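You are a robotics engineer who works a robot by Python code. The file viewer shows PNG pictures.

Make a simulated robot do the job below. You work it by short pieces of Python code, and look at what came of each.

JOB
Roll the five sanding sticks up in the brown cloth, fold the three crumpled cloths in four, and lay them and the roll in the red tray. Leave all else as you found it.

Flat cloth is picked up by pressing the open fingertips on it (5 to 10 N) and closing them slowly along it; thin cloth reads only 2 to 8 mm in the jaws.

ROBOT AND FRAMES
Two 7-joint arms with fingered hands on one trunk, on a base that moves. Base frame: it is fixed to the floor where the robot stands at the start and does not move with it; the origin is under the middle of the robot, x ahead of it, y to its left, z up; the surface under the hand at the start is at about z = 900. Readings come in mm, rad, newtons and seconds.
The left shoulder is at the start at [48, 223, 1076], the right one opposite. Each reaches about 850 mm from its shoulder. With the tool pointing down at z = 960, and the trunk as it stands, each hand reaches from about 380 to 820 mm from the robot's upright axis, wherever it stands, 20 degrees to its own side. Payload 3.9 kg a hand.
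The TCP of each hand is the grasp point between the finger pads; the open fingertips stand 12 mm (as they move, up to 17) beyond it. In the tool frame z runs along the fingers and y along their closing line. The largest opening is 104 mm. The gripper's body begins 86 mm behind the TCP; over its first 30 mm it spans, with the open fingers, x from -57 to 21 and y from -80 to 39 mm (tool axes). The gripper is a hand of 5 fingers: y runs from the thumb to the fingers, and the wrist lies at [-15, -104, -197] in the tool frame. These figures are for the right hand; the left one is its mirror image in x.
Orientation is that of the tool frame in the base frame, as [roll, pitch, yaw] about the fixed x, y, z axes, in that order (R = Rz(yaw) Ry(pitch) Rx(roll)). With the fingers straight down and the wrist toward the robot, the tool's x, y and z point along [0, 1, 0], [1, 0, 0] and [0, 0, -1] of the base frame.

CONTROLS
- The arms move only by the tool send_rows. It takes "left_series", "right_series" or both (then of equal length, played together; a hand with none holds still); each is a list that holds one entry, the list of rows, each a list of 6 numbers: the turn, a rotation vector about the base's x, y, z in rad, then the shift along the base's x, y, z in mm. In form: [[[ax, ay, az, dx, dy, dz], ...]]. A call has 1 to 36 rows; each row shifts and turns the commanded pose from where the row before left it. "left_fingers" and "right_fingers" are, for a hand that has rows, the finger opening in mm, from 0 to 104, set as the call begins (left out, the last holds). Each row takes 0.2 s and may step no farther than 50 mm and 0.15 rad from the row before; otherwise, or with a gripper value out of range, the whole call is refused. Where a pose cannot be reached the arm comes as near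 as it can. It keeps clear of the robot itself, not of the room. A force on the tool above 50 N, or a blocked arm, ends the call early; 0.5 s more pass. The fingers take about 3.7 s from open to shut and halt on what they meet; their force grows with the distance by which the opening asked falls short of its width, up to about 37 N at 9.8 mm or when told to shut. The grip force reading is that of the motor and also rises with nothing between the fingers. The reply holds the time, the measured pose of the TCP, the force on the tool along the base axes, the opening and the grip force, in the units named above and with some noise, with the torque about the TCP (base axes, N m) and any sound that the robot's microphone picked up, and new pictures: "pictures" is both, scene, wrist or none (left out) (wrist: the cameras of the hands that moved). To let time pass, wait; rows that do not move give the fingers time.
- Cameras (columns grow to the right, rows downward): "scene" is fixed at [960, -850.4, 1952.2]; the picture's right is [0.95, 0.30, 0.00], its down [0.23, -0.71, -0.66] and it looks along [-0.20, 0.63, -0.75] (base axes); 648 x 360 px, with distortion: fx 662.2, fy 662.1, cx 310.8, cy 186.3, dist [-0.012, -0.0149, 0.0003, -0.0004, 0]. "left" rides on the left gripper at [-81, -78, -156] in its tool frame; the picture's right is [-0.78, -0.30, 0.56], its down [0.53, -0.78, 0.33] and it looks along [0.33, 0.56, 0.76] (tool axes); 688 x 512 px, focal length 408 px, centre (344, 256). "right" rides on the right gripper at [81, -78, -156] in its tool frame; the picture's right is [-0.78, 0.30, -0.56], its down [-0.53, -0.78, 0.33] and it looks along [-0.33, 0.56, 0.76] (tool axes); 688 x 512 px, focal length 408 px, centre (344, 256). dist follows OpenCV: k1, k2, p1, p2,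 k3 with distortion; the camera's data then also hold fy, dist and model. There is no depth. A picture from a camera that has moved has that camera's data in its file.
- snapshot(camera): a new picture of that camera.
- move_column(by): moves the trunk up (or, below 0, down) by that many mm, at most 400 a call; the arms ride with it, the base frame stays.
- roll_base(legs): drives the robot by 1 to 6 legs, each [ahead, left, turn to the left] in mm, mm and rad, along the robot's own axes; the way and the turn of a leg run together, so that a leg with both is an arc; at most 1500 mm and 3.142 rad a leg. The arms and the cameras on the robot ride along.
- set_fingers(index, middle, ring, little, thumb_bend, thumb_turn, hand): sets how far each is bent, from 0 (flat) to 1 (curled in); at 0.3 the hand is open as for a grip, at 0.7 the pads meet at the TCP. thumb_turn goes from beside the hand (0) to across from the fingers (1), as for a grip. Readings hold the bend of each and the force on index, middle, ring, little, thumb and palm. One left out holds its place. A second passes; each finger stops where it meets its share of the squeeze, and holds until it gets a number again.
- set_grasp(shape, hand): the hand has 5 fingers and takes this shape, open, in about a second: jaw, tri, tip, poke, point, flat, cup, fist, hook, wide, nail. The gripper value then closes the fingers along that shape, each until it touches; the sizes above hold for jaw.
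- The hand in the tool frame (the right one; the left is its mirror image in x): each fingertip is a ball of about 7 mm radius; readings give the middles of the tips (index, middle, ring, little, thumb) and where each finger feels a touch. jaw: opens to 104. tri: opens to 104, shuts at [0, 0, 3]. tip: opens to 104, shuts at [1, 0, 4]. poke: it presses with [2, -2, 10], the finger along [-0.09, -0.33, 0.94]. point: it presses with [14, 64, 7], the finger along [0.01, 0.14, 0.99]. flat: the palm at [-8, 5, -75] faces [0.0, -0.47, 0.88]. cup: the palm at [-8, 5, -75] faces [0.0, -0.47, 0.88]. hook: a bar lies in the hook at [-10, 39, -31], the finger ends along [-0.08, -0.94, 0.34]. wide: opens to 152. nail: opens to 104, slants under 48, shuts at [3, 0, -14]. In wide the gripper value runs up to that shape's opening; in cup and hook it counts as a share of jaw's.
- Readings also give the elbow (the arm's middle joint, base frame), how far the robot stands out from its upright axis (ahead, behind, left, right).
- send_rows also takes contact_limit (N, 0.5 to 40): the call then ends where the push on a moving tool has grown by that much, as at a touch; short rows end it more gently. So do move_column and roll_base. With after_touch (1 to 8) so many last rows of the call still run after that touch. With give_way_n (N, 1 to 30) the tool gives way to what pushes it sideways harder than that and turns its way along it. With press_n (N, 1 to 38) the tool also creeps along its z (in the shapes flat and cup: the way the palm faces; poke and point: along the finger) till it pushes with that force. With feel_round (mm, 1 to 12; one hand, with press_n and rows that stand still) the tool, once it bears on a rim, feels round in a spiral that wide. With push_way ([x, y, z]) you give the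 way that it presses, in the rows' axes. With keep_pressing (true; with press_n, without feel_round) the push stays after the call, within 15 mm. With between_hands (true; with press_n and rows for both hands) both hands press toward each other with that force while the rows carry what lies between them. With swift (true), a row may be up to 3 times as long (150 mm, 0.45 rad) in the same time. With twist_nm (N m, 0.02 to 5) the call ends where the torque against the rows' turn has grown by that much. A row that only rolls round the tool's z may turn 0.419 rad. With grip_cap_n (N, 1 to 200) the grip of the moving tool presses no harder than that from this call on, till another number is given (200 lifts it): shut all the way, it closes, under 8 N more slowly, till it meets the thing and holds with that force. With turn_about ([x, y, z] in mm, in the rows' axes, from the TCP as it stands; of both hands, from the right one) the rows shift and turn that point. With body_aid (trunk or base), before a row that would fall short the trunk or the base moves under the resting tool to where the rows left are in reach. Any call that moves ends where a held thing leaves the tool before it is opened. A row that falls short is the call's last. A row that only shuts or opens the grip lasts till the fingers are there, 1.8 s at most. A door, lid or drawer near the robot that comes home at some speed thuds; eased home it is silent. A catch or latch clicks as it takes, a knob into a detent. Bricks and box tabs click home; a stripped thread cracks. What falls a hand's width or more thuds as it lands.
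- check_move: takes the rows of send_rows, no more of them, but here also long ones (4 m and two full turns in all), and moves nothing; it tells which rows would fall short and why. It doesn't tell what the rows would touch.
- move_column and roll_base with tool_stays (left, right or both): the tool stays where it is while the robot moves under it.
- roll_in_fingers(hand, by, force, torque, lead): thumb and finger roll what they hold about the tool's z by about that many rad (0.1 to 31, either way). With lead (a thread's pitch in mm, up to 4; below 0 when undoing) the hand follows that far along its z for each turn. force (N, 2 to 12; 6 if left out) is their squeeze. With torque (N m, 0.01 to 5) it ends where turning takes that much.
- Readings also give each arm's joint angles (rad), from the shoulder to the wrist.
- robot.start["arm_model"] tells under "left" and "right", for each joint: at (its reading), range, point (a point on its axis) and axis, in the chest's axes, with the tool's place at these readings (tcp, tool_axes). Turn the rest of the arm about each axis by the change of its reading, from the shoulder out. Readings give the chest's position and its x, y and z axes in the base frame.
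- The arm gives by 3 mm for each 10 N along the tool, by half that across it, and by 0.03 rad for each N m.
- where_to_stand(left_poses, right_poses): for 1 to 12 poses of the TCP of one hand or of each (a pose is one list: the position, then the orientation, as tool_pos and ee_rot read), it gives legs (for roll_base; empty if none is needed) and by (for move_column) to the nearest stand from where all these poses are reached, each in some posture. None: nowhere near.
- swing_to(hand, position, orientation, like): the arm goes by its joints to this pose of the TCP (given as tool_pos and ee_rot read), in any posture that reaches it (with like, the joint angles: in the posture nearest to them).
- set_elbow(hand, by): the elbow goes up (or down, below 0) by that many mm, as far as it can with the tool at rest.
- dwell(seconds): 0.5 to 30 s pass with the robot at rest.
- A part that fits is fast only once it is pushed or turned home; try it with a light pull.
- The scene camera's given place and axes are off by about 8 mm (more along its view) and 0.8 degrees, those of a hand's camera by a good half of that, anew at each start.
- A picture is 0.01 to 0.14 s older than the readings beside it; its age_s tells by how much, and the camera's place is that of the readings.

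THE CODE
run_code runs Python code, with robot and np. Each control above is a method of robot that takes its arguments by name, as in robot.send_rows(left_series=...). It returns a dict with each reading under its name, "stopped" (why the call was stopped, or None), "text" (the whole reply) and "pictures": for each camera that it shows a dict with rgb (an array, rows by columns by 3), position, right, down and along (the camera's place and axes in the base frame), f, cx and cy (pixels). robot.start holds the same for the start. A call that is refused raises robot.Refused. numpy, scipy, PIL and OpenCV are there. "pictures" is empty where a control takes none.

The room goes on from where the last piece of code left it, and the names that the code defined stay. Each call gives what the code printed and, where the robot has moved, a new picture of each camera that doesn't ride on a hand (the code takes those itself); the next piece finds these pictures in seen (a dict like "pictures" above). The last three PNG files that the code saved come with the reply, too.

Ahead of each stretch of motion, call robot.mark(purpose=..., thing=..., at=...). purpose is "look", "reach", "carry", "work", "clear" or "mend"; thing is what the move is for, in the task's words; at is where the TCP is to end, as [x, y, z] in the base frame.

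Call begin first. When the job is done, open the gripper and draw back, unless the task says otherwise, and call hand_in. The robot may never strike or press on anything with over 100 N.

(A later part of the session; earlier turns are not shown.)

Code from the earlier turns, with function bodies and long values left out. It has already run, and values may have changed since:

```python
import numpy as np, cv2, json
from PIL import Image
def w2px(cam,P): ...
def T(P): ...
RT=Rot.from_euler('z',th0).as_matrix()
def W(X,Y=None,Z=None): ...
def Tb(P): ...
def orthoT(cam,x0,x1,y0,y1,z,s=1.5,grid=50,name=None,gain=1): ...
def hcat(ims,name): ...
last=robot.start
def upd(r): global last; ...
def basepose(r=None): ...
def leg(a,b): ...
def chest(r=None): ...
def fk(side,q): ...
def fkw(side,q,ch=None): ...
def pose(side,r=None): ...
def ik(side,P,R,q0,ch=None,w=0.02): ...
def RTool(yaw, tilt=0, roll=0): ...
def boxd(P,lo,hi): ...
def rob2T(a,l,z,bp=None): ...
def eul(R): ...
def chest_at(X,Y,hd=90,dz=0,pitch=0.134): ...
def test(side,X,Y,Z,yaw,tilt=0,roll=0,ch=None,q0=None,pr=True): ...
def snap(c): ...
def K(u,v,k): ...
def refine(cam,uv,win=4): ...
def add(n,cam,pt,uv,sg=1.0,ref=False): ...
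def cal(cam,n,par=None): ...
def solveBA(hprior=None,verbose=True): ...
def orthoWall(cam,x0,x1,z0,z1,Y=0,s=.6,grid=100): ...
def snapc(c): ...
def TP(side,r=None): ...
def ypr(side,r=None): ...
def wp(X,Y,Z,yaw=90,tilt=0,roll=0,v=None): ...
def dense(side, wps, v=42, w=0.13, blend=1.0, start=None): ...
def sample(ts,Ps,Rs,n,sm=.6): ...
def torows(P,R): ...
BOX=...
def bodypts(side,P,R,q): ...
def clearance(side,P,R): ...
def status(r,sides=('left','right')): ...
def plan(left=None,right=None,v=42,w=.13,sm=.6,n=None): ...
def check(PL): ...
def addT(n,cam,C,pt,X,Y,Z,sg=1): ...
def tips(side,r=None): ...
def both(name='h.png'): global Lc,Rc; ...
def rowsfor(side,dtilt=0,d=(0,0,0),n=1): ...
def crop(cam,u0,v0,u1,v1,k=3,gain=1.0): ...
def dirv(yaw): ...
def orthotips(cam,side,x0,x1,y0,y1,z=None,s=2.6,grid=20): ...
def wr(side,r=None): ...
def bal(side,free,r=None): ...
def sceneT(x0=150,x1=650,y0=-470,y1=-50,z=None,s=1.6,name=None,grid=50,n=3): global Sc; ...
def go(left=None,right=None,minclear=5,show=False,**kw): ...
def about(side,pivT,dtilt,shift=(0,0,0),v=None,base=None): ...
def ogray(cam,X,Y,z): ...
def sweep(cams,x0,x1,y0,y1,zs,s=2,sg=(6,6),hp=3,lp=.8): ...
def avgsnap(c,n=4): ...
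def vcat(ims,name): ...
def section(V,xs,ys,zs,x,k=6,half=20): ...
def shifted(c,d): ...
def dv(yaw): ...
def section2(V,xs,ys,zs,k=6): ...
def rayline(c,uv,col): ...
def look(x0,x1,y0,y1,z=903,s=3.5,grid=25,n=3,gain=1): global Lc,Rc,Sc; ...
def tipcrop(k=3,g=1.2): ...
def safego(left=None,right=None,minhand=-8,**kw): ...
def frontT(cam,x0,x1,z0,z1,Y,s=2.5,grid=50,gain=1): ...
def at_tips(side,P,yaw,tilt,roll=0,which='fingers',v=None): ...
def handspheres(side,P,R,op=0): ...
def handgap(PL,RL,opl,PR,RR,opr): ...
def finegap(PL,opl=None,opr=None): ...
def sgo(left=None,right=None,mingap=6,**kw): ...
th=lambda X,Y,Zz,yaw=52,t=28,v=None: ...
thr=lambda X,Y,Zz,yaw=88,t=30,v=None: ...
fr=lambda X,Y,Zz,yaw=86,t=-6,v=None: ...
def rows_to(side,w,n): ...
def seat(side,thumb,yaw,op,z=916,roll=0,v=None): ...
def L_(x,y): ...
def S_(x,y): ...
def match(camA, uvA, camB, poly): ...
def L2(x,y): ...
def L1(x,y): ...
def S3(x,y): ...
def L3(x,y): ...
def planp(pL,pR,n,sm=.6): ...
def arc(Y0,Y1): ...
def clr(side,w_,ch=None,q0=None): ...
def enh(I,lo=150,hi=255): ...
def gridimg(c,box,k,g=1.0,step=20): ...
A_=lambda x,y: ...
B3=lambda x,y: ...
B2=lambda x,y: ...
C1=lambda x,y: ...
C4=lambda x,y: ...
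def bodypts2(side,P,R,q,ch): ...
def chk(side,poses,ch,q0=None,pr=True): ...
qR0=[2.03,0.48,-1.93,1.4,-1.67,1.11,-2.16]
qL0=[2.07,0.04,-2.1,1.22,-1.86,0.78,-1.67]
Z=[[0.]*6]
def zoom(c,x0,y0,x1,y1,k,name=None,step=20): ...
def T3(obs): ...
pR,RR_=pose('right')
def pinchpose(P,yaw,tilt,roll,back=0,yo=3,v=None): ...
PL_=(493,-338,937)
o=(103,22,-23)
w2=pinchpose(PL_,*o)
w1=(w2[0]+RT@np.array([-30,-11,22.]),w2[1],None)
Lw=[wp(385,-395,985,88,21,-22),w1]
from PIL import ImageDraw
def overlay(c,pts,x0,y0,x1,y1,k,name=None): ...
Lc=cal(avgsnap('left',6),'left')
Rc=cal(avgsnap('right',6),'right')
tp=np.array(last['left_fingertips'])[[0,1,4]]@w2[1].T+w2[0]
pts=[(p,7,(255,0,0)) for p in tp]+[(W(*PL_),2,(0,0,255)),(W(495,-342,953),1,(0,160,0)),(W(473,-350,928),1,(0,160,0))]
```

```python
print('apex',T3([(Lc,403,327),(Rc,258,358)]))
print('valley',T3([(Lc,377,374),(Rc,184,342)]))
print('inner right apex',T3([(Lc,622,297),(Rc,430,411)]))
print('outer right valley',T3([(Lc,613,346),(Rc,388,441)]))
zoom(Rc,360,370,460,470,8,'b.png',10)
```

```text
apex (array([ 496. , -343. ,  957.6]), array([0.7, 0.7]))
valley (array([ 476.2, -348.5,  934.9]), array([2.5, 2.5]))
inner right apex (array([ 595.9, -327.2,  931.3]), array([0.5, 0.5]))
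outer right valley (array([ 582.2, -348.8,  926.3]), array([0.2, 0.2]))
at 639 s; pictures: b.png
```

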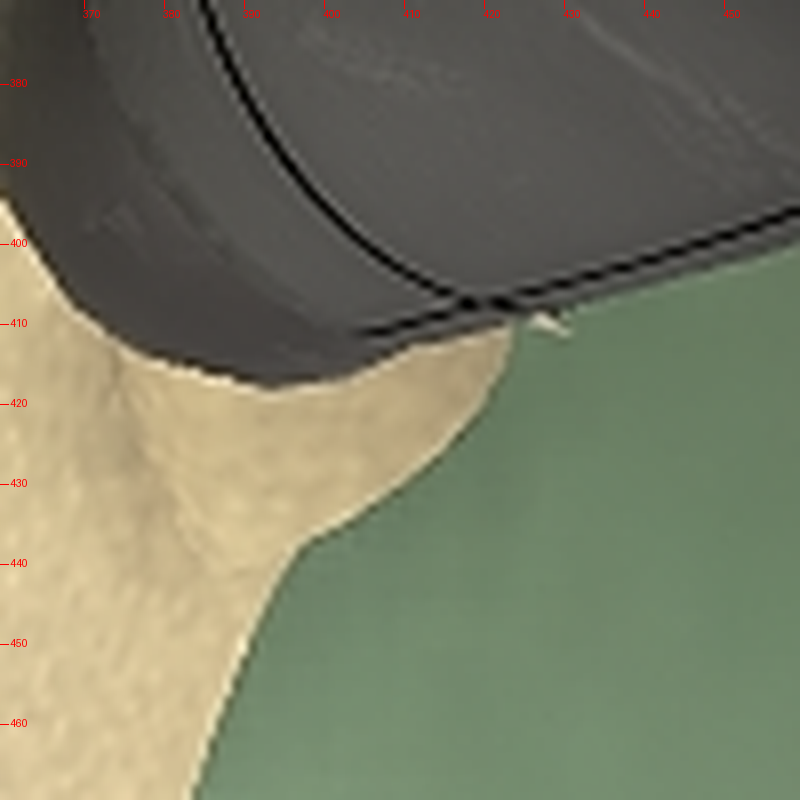

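```python
PL_=(493.5,-339,940.5); w2=pinchpose(PL_,*o,v=14)
r=sgo(left=[w2],mingap=12,sm=.4,quiet=True)
r=upd(robot.send_rows(left_series=[Z*7],left_fingers=0,grip_cap_n=25)); status(r)
print(Tb(tips('left')).round())
both()
```

```text
left T [ 491.7 -337.6  944.3] ypr [102.9  21.9 -22.8] F [-1.5, 0.9, -0.8] w 0.0 g 25.0 ff [0.0, 0.1, 0.1, 0.1, 0.0, 0.0]
right T [ 531.2 -305.1  922.5] ypr [ 89.9 -14.1   0.2] F [0.1, -0.1, -0.1] w 0.0 g 25.3 ff [0.0, 0.0, 0.1, 0.1, 0.0, 0.0]
t 643.8 stopped None ["left joints allow a turn about the tool's z of: [2.618, -1.222]"]
[[ 500. -331.  945.]
 [ 486. -330.  939.]
 [ 450. -371.  989.]
 [ 437. -374.  989.]
 [ 494. -343.  937.]]
at 644 s; pictures: scene, h.png
```

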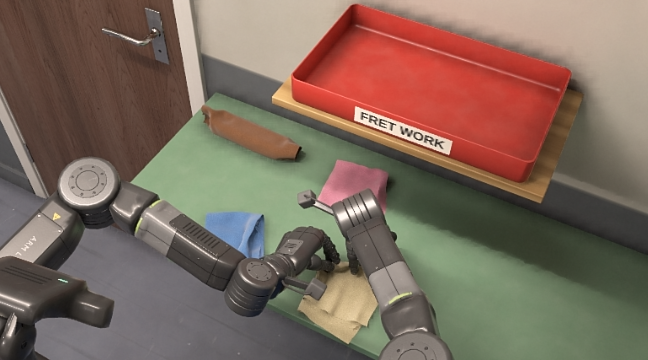

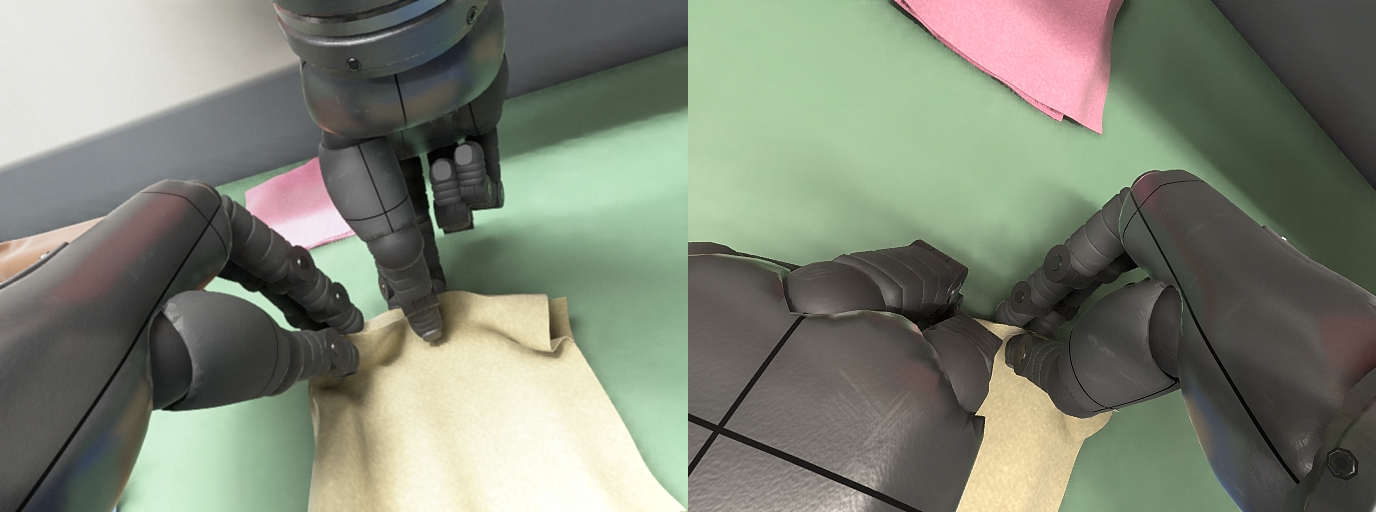

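```python
Rw=[wp(534,-307,940,89,-12,2,v=12),wp(556,-315,953,84,-6,7),wp(580,-329,953,80,0,10)]
print(finegap(plan(None,Rw),0,28))
robot.mark(purpose='reach',thing='yellow cloth',at=W(580,-329,921).tolist())
r=upd(robot.send_rows(right_series=[Z*4],right_fingers=28)); status(r,['right'])
r=sgo(right=Rw,v=20,mingap=8)
print(Tb(tips('right')).round())
Lc=cal(avgsnap('left',6),'left'); Rc=cal(avgsnap('right',6),'right')
hcat([Image.fromarray(Lc['rgb']),Image.fromarray(Rc['rgb'])],'h.png')
zoom(Lc,330,220,660,420,4,'a.png'); zoom(Rc,180,240,460,470,4,'b.png')
```

```text
(13.4, (np.int64(4), np.int64(1)), 0)
right T [ 529.2 -305.4  923.1] ypr [ 89.9 -14.1   0.2] F [0.4, 0.0, 0.0] w 28.2 g 0.0 ff [0.0, 0.0, 0.1, 0.0, 0.1, 0.0]
t 646.2 stopped None ["right joints allow a turn about the tool's z of: [1.745, -0.524]"]
right T [ 579.9 -328.5  953. ] ypr [80.1 -0.3  9.9] F [0.2, 0.0, -0.1] w 28.2 g 0.2 ff [0.1, 0.0, 0.0, 0.0, 0.0, 0.0]
t 648.1 stopped None ["right joints allow a turn about the tool's z of: [2.618, -0.698]"]
[[ 574. -307.  950.]
 [ 591. -309.  948.]
 [ 613. -341. 1003.]
 [ 625. -344. 1008.]
 [ 576. -350.  950.]]
at 648 s; pictures: scene, h.png, a.png, b.png
```

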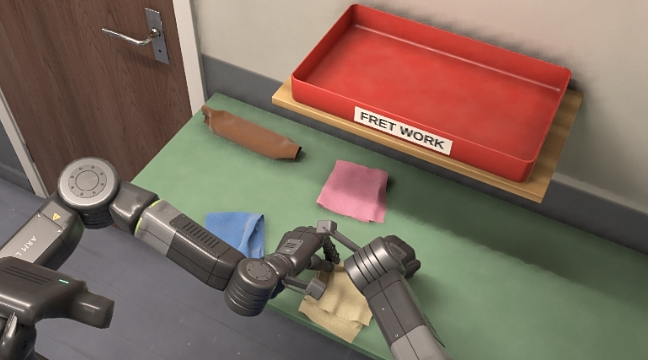

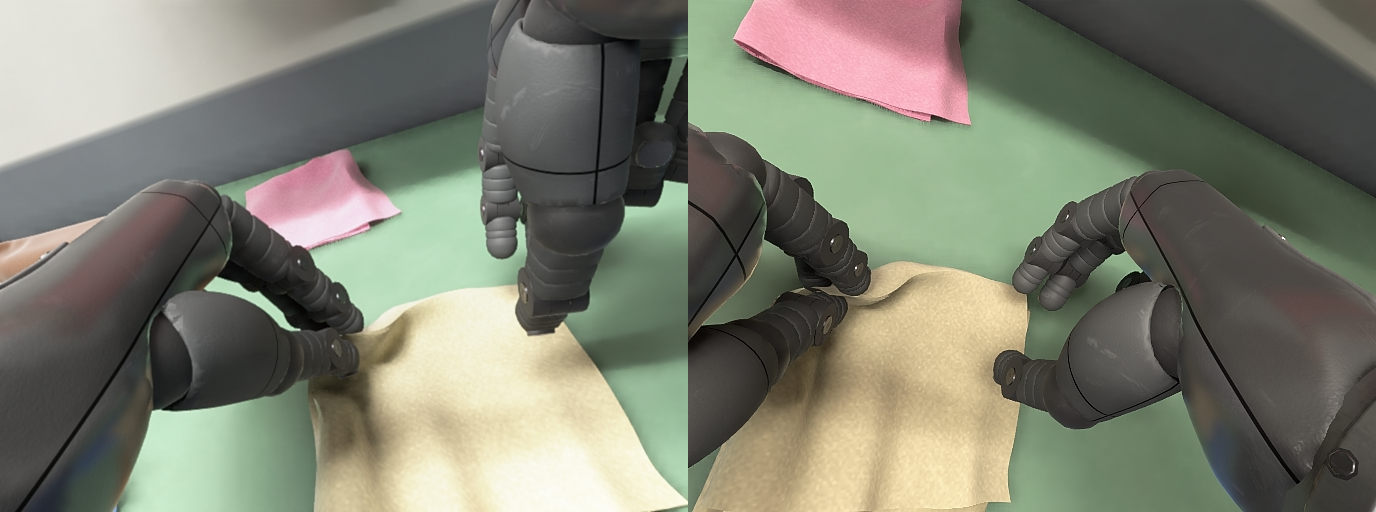

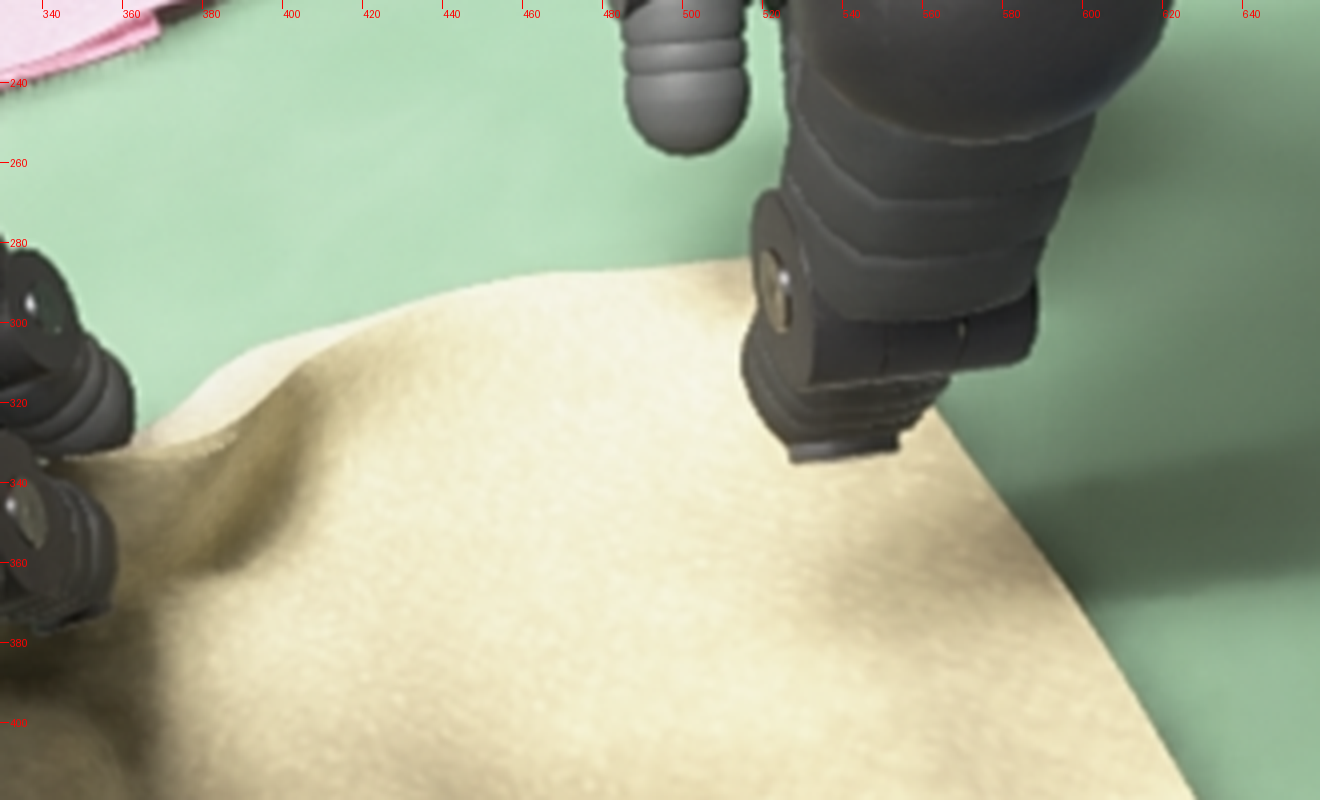

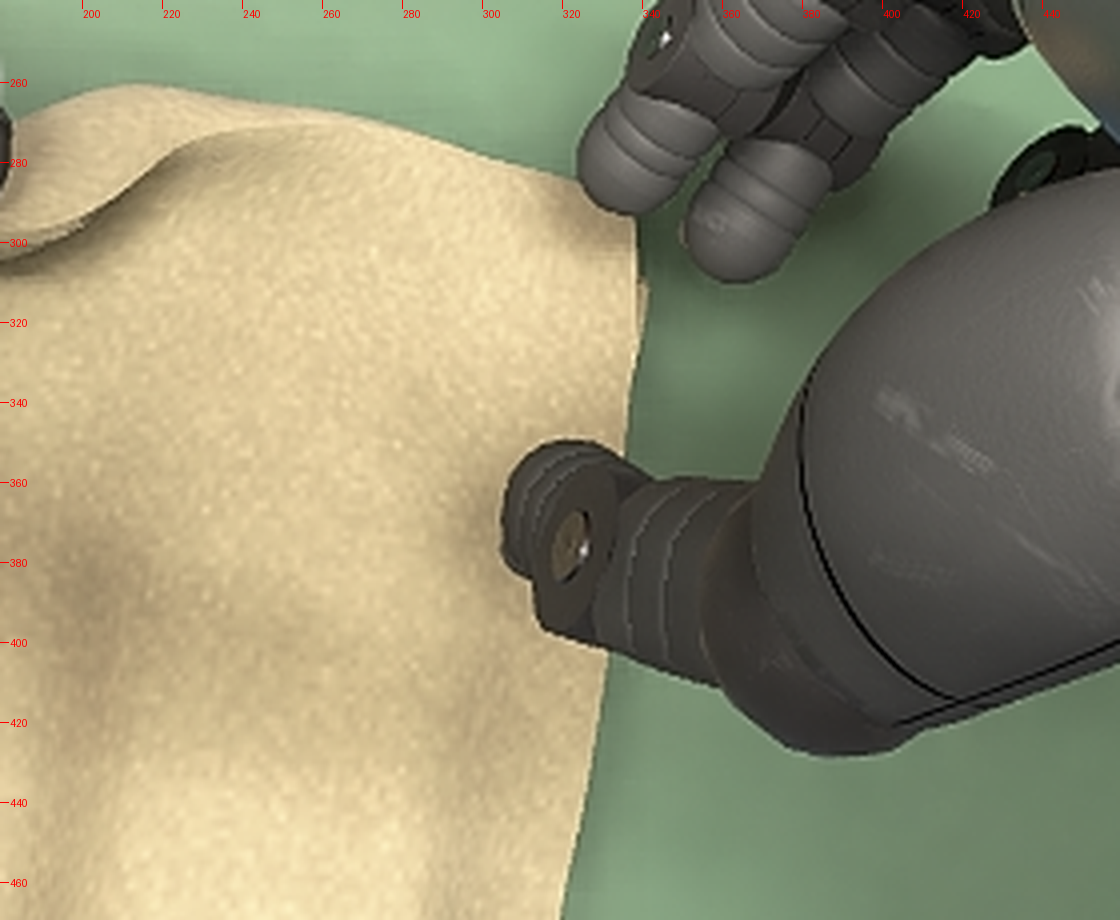

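```python
look(440,640,-470,-270,z=910,s=4.2)
sceneT(420,660,-480,-260,z=906,s=4,name='s.png',grid=25,n=6)
```

```text
at 648 s; pictures: h.png, o.png, s.png
```

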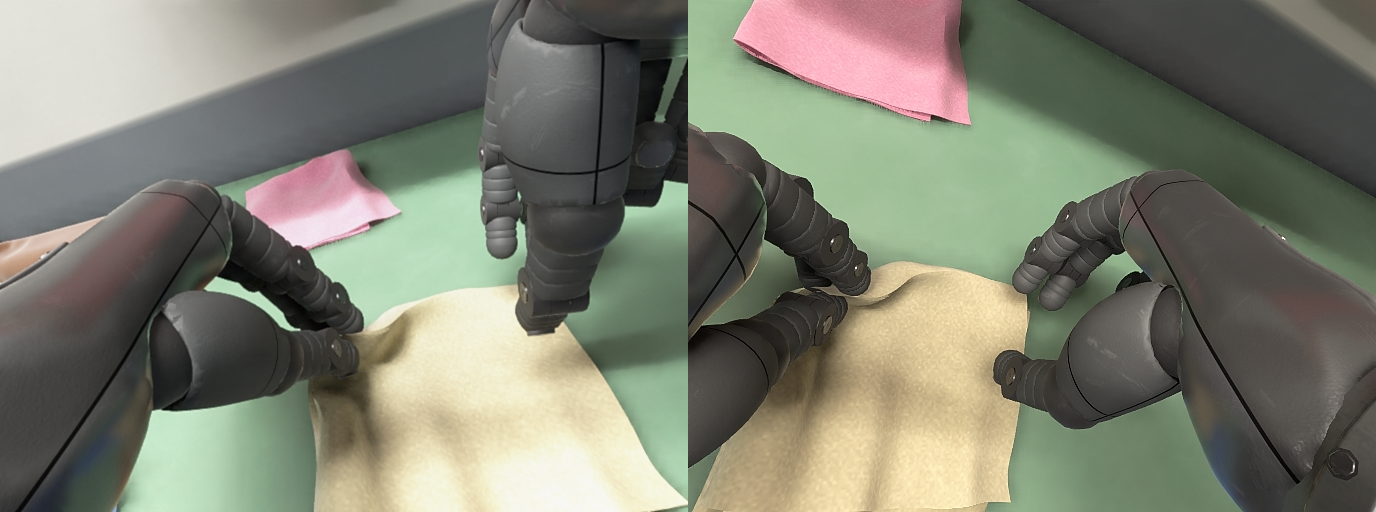

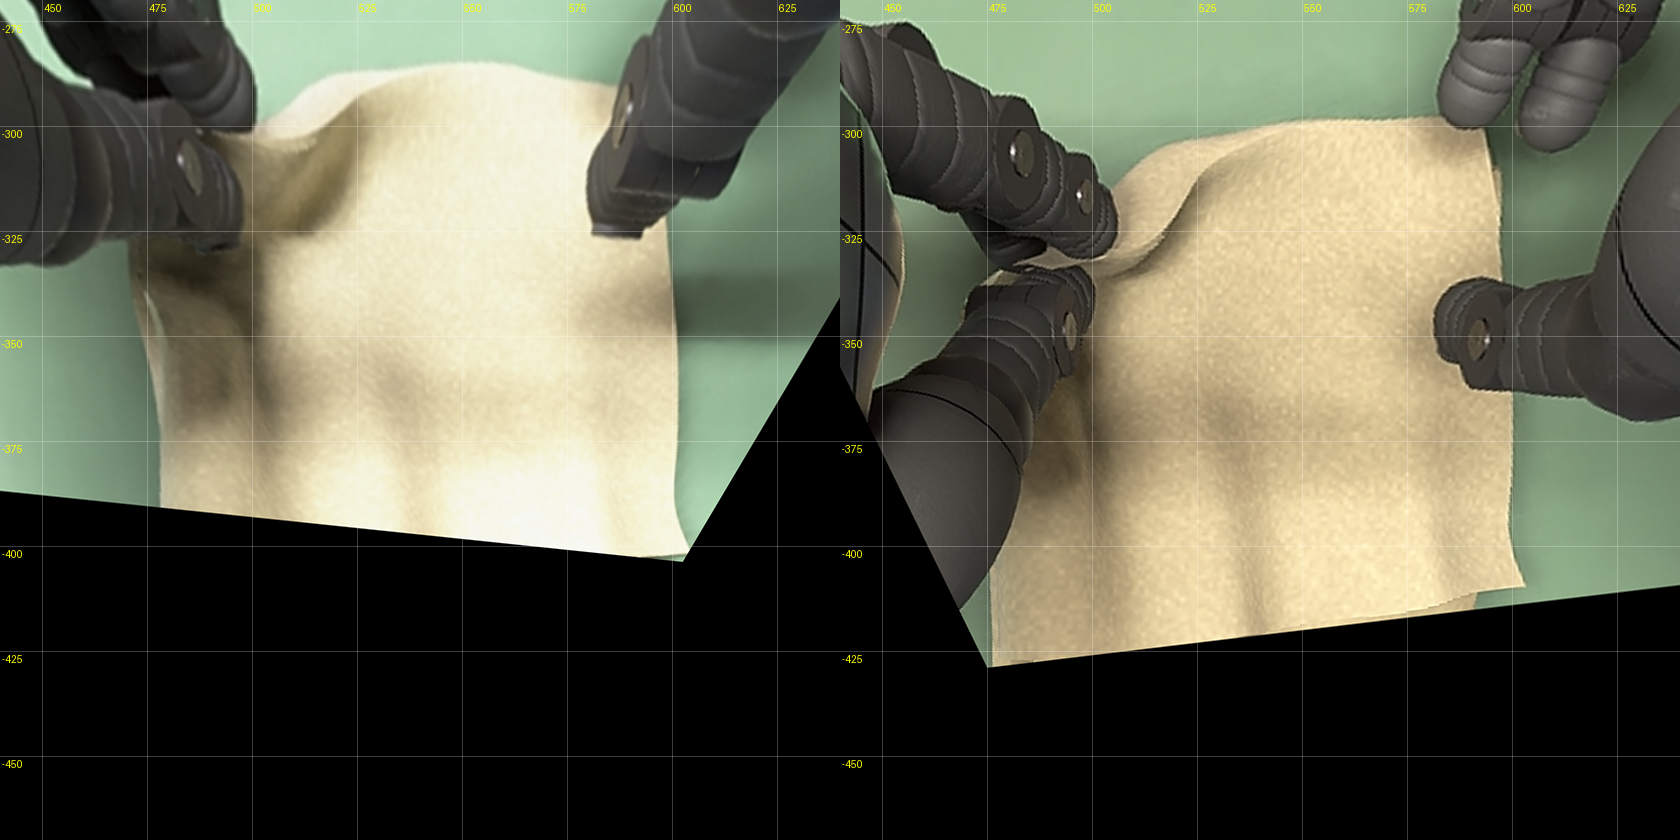

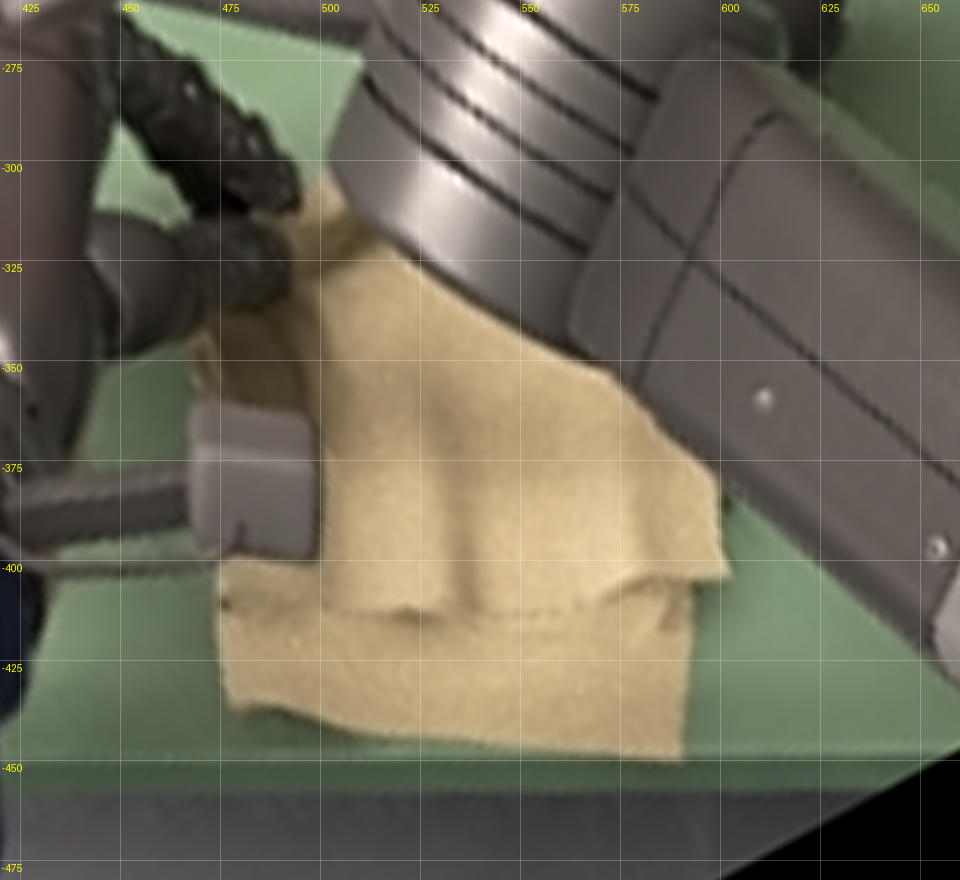

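```python
s1=seat('right',(581,-325),88,31,z=920,roll=5,v=15)
Rw=[(s1[0]+np.array([0,0,18.]),s1[1],None),s1]
print(Tb(s1[0]),finegap(plan(None,Rw),0,31))
robot.mark(purpose='reach',thing='yellow cloth',at=s1[0].tolist())
r=sgo(right=Rw,rf=31,v=20,sm=.4,quiet=True)
r=upd(robot.send_rows(right_series=[Z*4],press_n=6,push_way=[0,0,-1])); status(r,['right']); print(Tb(tips('right')).round())
both()
```

```text
[ 581.79570852 -302.21388914  920.        ] (31.6, (np.int64(11), np.int64(14)), 5)
right T [ 581.4 -302.3  914.1] ypr [87.6  0.4  5.1] F [-0.1, -1.4, 6.4] w 31.3 g 0.0 ff [0.0, 0.0, 0.0, 0.0, 0.0, 0.0]
t 650.7 stopped None ["right joints allow a turn about the tool's z of: [2.443, -0.524]"]
[[ 573. -279.  910.]
 [ 591. -280.  909.]
 [ 612. -311.  967.]
 [ 624. -312.  972.]
 [ 580. -325.  911.]]
at 651 s; pictures: scene, h.png
```

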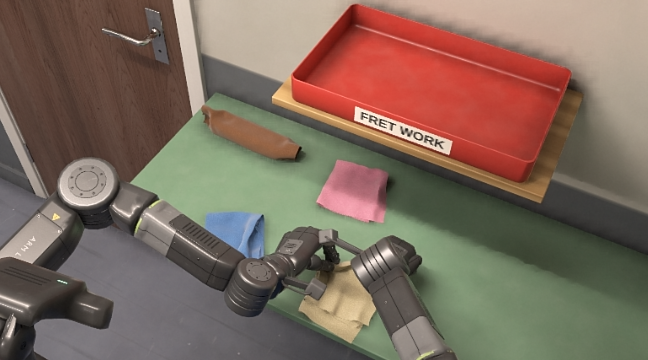

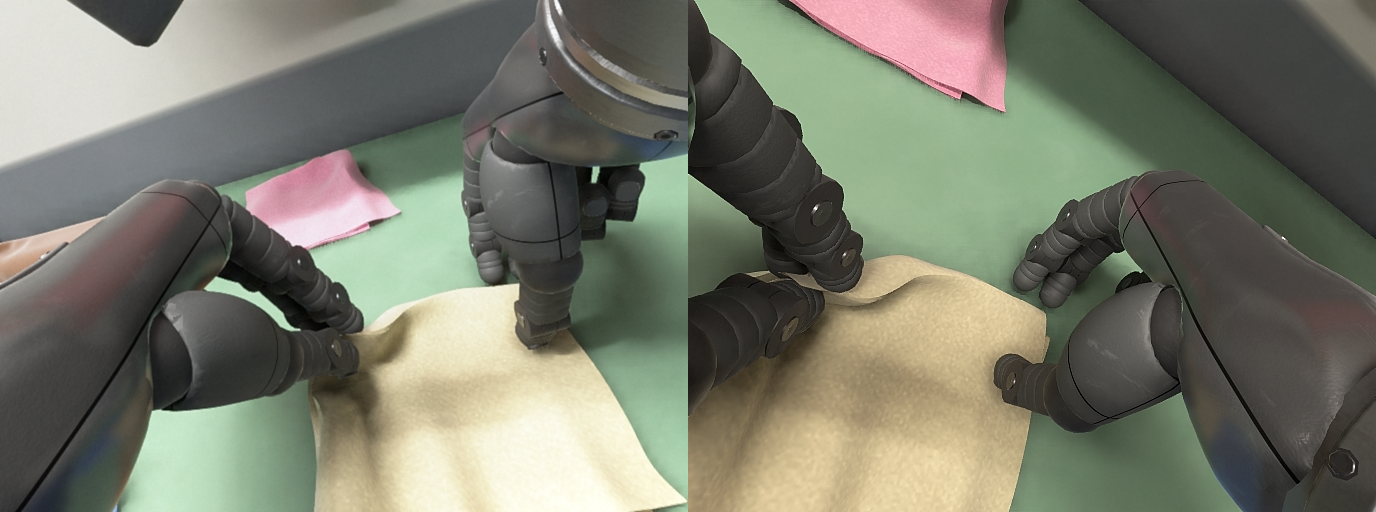

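```python
robot.mark(purpose='work',thing='yellow cloth',at=W(581,-313,914).tolist())
rows=rowsfor('right',0,-11*dv(88),6)+Z*3
r=upd(robot.send_rows(right_series=[rows],right_fingers=0,grip_cap_n=25,press_n=6,push_way=[0,0,-1])); status(r,['right']); print(Tb(tips('right')).round())
Lc=cal(avgsnap('left',6),'left'); Rc=cal(avgsnap('right',6),'right')
hcat([Image.fromarray(Lc['rgb']),Image.fromarray(Rc['rgb'])],'h.png')
zoom(Lc,330,220,660,420,4,'a.png'); zoom(Rc,180,240,460,470,4,'b.png')
```

```text
right T [ 581.7 -312.5  914.7] ypr [87.7  0.7  5.2] F [0.1, 0.9, 4.8] w 0.0 g 25.1 ff [0.0, 0.1, 0.1, 0.0, 0.1, 0.0]
t 653.0 stopped None ["right joints allow a turn about the tool's z of: [2.618, -0.524]"]
[[ 570. -308.  911.]
 [ 589. -309.  910.]
 [ 611. -321.  972.]
 [ 623. -323.  978.]
 [ 581. -321.  911.]]
at 653 s; pictures: scene, h.png, a.png, b.png
```

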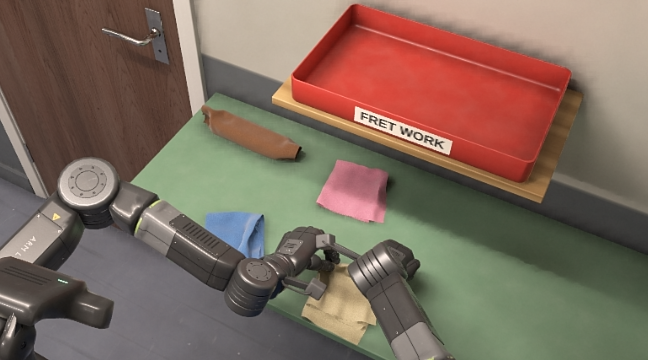

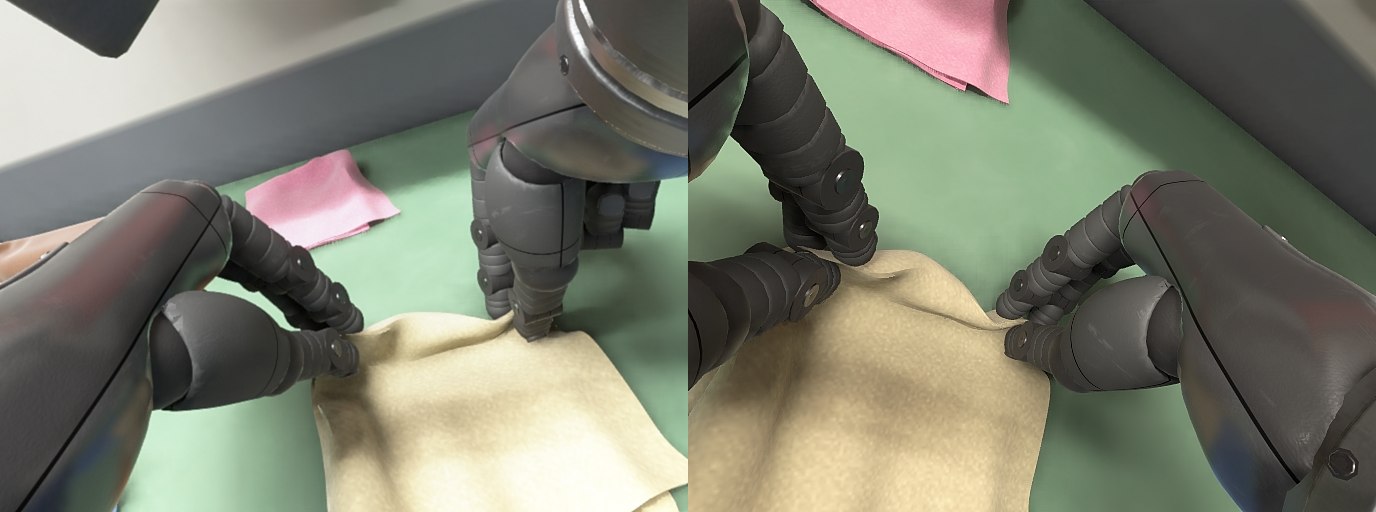

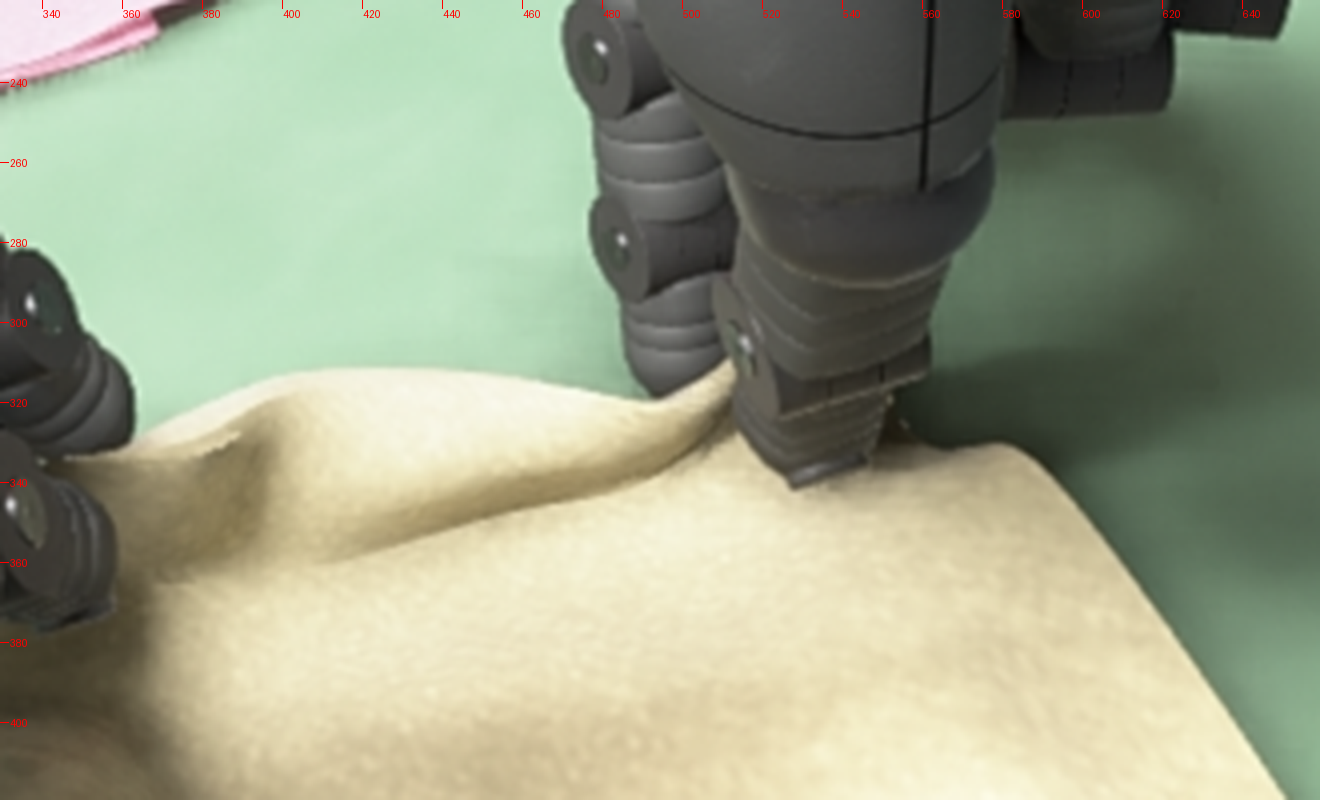

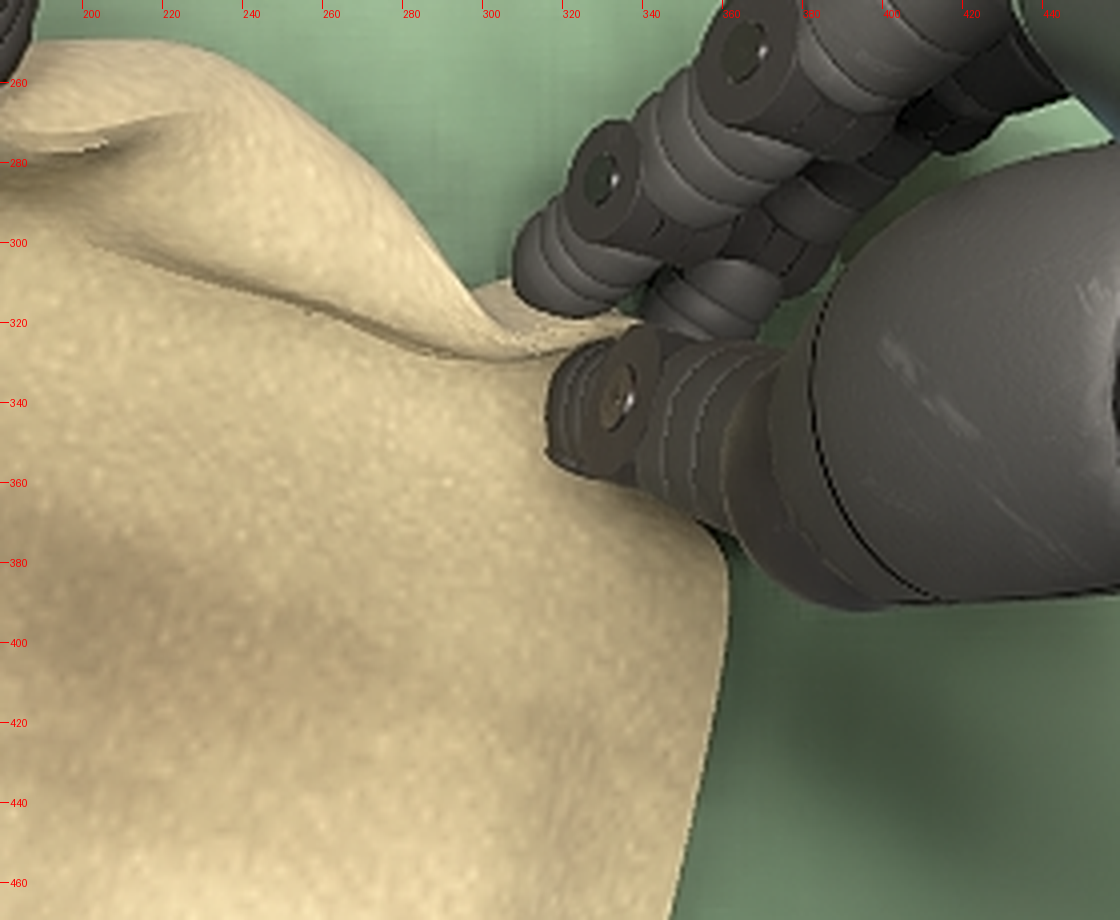

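```python
def duo(Xc,Y,z,tilt=8,sep=102,dzr=-3,rl=-26,rr=10,yl=84,yr=92,v=None,dYr=0):
    return pinchpose((Xc-sep/2,Y,z),yl,tilt+4,rl,v=v),pinchpose((Xc+sep/2,Y+dYr,z+dzr),yr,tilt,rr,v=v)
def duos(lst):
    a=[duo(*x) if isinstance(x,tuple) else duo(**x) for x in lst]; return dict(left=[x[0] for x in a],right=[x[1] for x in a])
D=duos([(532,-340,952,4),(528,-390,1012,2),(510,-440,1065,2),(480,-470,1085,2)])
go(**D,dry=True,v=30); print(finegap(plan(D['left'],D['right']),0,0))
ch=chest_at(338,-797,90,130)
def chkduo(lst,ch):
    q={'left':np.array(qL0),'right':np.array(qR0)}
    for x in lst:
        out=[]
        for s,w_ in zip(('left','right'),duo(*x)):
            q[s],e,er=ik(s,w_[0],w_[1],q[s],ch); b=bodypts2(s,w_[0],w_[1],q[s],ch)
            d=min((round(float(boxd(c,lo,hi)-r_)),k,n) for k,(c,r_) in b.items() for n,(lo,hi) in BOX.items())
            C,rad=handspheres(s,w_[0],w_[1],0)
            d2=min((round(float(boxd(Tb(c),lo,hi)-r_)),i,n) for i,(c,r_) in enumerate(zip(C,rad)) for n,(lo,hi) in BOX.items())
            out.append((round(e+er*200),d,d2,q[s].round(1)))
        print(x,out)
chkduo([(480,-375,1215,2),(450,-380,1400,2),(448,-300,1420,2),(448,-190,1345,2),(448,-210,1330,2),(448,-110,1245,5),(448,-75,1240,10),(448,-60,1245,15)],ch)
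```

```text
left rows 13 near {} ikerr 0.0 q [ 2.15  0.38 -1.45  2.02 -1.86  1.26 -1.33]
right rows 13 near {} ikerr 0.0 q [ 2.6   1.06 -1.89  2.17 -1.48  1.26 -1.99]
hands apart (-18, 'cam', 'cam', 2)
every row is in reach
left fingertips at the last pose, as now bent (base frame): [[717.0, -288.0, 1088.0], [703.0, -282.0, 1079.0], [653.0, -284.0, 1135.0], [641.0, -281.0, 1133.0], [705.0, -297.0, 1082.0]]
right fingertips at the last pose, as now bent (base frame): [[796.0, -304.0, 1080.0], [815.0, -306.0, 1076.0], [841.0, -324.0, 1138.0], [852.0, -327.0, 1142.0], [805.0, -318.0, 1078.0]]
(0.5, (np.int64(14), np.int64(14)), 3)
(480, -375, 1215, 2) [(0, (65, 'knuck', 'trayF'), (64, 6, 'trayF'), array([ 2.5,  0.4, -1.8,  2. , -1.7,  0.9, -1.3])), (0, (64, 'elbow', 'wallbox'), (63, 6, 'trayF'), array([ 2.4,  1.1, -1.7,  2.2, -1.5,  1.4, -2. ]))]
(450, -380, 1400, 2) [(0, (189, 'knuck', 'trayF'), (157, 4, 'trayF'), array([ 2.6,  0.4, -1.5,  1.6, -1.3,  1.3, -1.7])), (0, (133, 'elbow', 'wallbox'), (155, 4, 'trayF'), array([ 2.7,  0.8, -1.5,  1.6, -1.3,  1.6, -2.2]))]
(448, -300, 1420, 2) [(0, (187, 'knuck', 'trayF'), (138, 4, 'trayF'), array([ 2.5,  0.3, -1.5,  1.3, -1.3,  1.3, -2. ])), (0, (175, 'elbow', 'wallbox'), (134, 4, 'trayF'), array([ 2.6,  0.6, -1.6,  1.3, -1.3,  1.6, -2.3]))]
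(448, -190, 1345, 2) [(0, (112, 'knuck', 'trayL'), (64, 4, 'trayL'), array([ 2.3,  0.2, -1.6,  1.1, -1.4,  1.1, -2.2])), (0, (129, 'body', 'trayF'), (80, 4, 'trayF'), array([ 2.4,  0.5, -1.6,  1.1, -1.4,  1.4, -2.5]))]
(448, -210, 1330, 2) [(0, (97, 'knuck', 'trayL'), (50, 4, 'trayL'), array([ 2.3,  0.3, -1.6,  1.2, -1.4,  1.1, -2.1])), (0, (111, 'body', 'trayF'), (55, 4, 'trayF'), array([ 2.4,  0.6, -1.7,  1.3, -1.4,  1.4, -2.4]))]
(448, -110, 1245, 5) [(0, (13, 'knuck', 'trayL'), (-2, 2, 'trayL'), array([ 2.1,  0.2, -1.7,  1. , -1.5,  0.9, -2.3])), (0, (55, 'knuck', 'trayB'), (8, 4, 'shelf'), array([ 2.2,  0.5, -1.7,  1.1, -1.5,  1.1, -2.5]))]
(448, -75, 1240, 10) [(0, (10, 'body', 'trayL'), (-9, 2, 'trayL'), array([ 2.1,  0.1, -1.7,  0.8, -1.5,  0.8, -2.3])), (0, (31, 'knuck', 'trayB'), (3, 4, 'shelf'), array([ 2.1,  0.5, -1.7,  1. , -1.6,  1. , -2.6]))]
(448, -60, 1245, 15) [(0, (11, 'body', 'trayL'), (-8, 2, 'trayL'), array([ 2.1,  0.1, -1.7,  0.8, -1.5,  0.7, -2.3])), (0, (23, 'knuck', 'wall'), (7, 5, 'trayB'), array([ 2.1,  0.5, -1.7,  1. , -1.6,  0.9, -2.5]))]
at 653 s; pictures: scene
```

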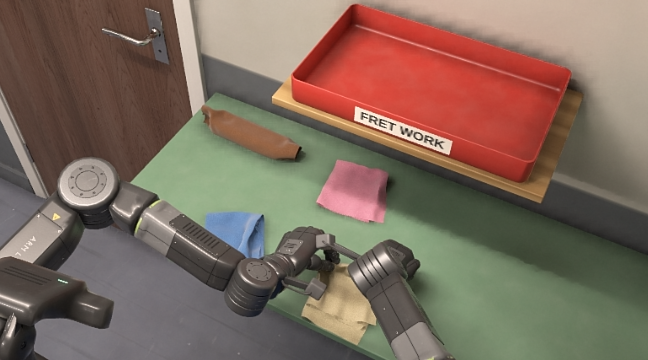

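```python
def duo(Xc,Y,z,tilt=8,sep=102,dzr=-3,rl=-23,rr=20,yl=82,yr=93,v=None,dYr=0):
    return pinchpose((Xc-sep/2,Y,z),yl,tilt+4,rl,v=v),pinchpose((Xc+sep/2,Y+dYr,z+dzr),yr,tilt,rr,v=v)
D=duos([dict(Xc=533,Y=-340,z=952,tilt=8,yl=90,rr=18,dzr=-8,dYr=6),(528,-390,1012,3),(510,-440,1065,2),(480,-470,1085,2)])
go(**D,dry=True,v=30); print(finegap(plan(D['left'],D['right']),0,0))
chkduo([(463,-110,1245,5),(463,-75,1240,10),(463,-60,1245,15)],ch)
```

```text
left rows 12 near {} ikerr 0.0 q [ 2.15  0.36 -1.44  1.99 -1.84  1.29 -1.41]
right rows 12 near {} ikerr 0.0 q [ 2.55  1.17 -1.86  2.17 -1.43  1.15 -2.03]
hands apart (-7, 'cam', 'cam', 2)
every row is in reach
left fingertips at the last pose, as now bent (base frame): [[717.0, -288.0, 1087.0], [703.0, -281.0, 1079.0], [656.0, -283.0, 1137.0], [644.0, -280.0, 1136.0], [704.0, -297.0, 1082.0]]
right fingertips at the last pose, as now bent (base frame): [[796.0, -305.0, 1081.0], [814.0, -306.0, 1075.0], [850.0, -324.0, 1131.0], [862.0, -327.0, 1133.0], [805.0, -318.0, 1078.0]]
(12.6, (np.int64(14), np.int64(14)), 3)
(463, -110, 1245, 5) [(0, (14, 'body', 'trayL'), (0, 8, 'trayL'), array([ 2.1,  0.1, -1.7,  0.9, -1.4,  0.9, -2.3])), (0, (51, 'knuck', 'trayB'), (8, 4, 'shelf'), array([ 2.1,  0.6, -1.6,  1.1, -1.4,  1.1, -2.6]))]
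(463, -75, 1240, 10) [(0, (7, 'body', 'trayL'), (-4, 8, 'trayL'), array([ 2.1,  0. , -1.7,  0.7, -1.5,  0.8, -2.4])), (0, (25, 'knuck', 'trayB'), (3, 4, 'shelf'), array([ 2.1,  0.5, -1.6,  1. , -1.4,  1. , -2.7]))]
(463, -60, 1245, 15) [(0, (8, 'body', 'trayL'), (2, 8, 'trayL'), array([ 2.1,  0. , -1.7,  0.7, -1.5,  0.7, -2.4])), (0, (20, 'knuck', 'wall'), (7, 5, 'trayB'), array([ 2.1,  0.5, -1.6,  1. , -1.5,  0.9, -2.7]))]
at 653 s; pictures: scene
```

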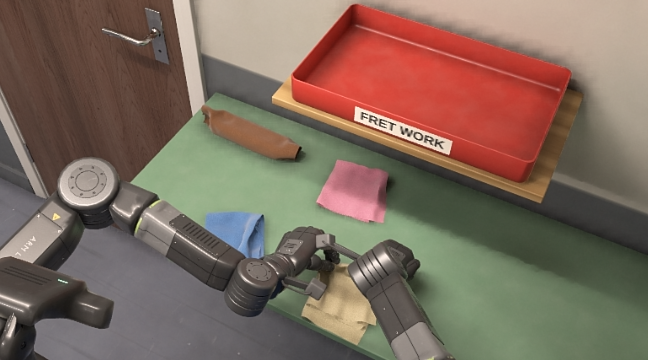

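```python
Lw=[pinchpose((483,-338,952),92,22,-26),pinchpose((477,-388,1012),82,14,-25),pinchpose((459,-440,1065),82,8,-23),pinchpose((429,-470,1085),82,6,-23)]
Rw=[pinchpose((583,-332,942),92,1,19),pinchpose((579,-388,1008),93,2,21),pinchpose((561,-440,1062),93,2,20),pinchpose((531,-470,1082),93,2,20)]
PLn=plan(Lw,Rw,30); print(finegap(PLn,0,0))
print([round(float(np.linalg.norm(a-b))) for a,b in zip(PLn['left'][0],PLn['right'][0])])
```

```text
(24.1, (np.int64(11), np.int64(14)), 0)
[98, 98, 99, 102, 104, 104, 105, 106, 105, 106, 105, 104, 104]
at 653 s; pictures: none, as the robot has not moved
```

```python
robot.mark(purpose='carry',thing='yellow cloth',at=Rw[-1][0].tolist())
r=sgo(left=Lw,right=Rw,v=30)
both()
sceneT(330,700,-640,-330,z=1000,s=2.8,name='s.png')
```

```text
left T [ 428.6 -466.8 1087.8] ypr [ 81.9   6.4 -23.1] F [0.1, 0.1, -0.8] w 0.0 g 25.1 ff [0.0, 0.1, 0.0, 0.0, 0.0, 0.0]
right T [ 532.4 -468.1 1082.4] ypr [93.   1.8 19.9] F [-0.6, 0.4, -0.3] w 0.0 g 25.2 ff [0.0, 0.1, 0.0, 0.0, 0.1, 0.0]
t 656.0 stopped None ["left joints allow a turn about the tool's z of: [1.047, -5.76]", "right joints allow a turn about the tool's z of: [5.411, -0.698]"]
at 657 s; pictures: scene, h.png, s.png
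```

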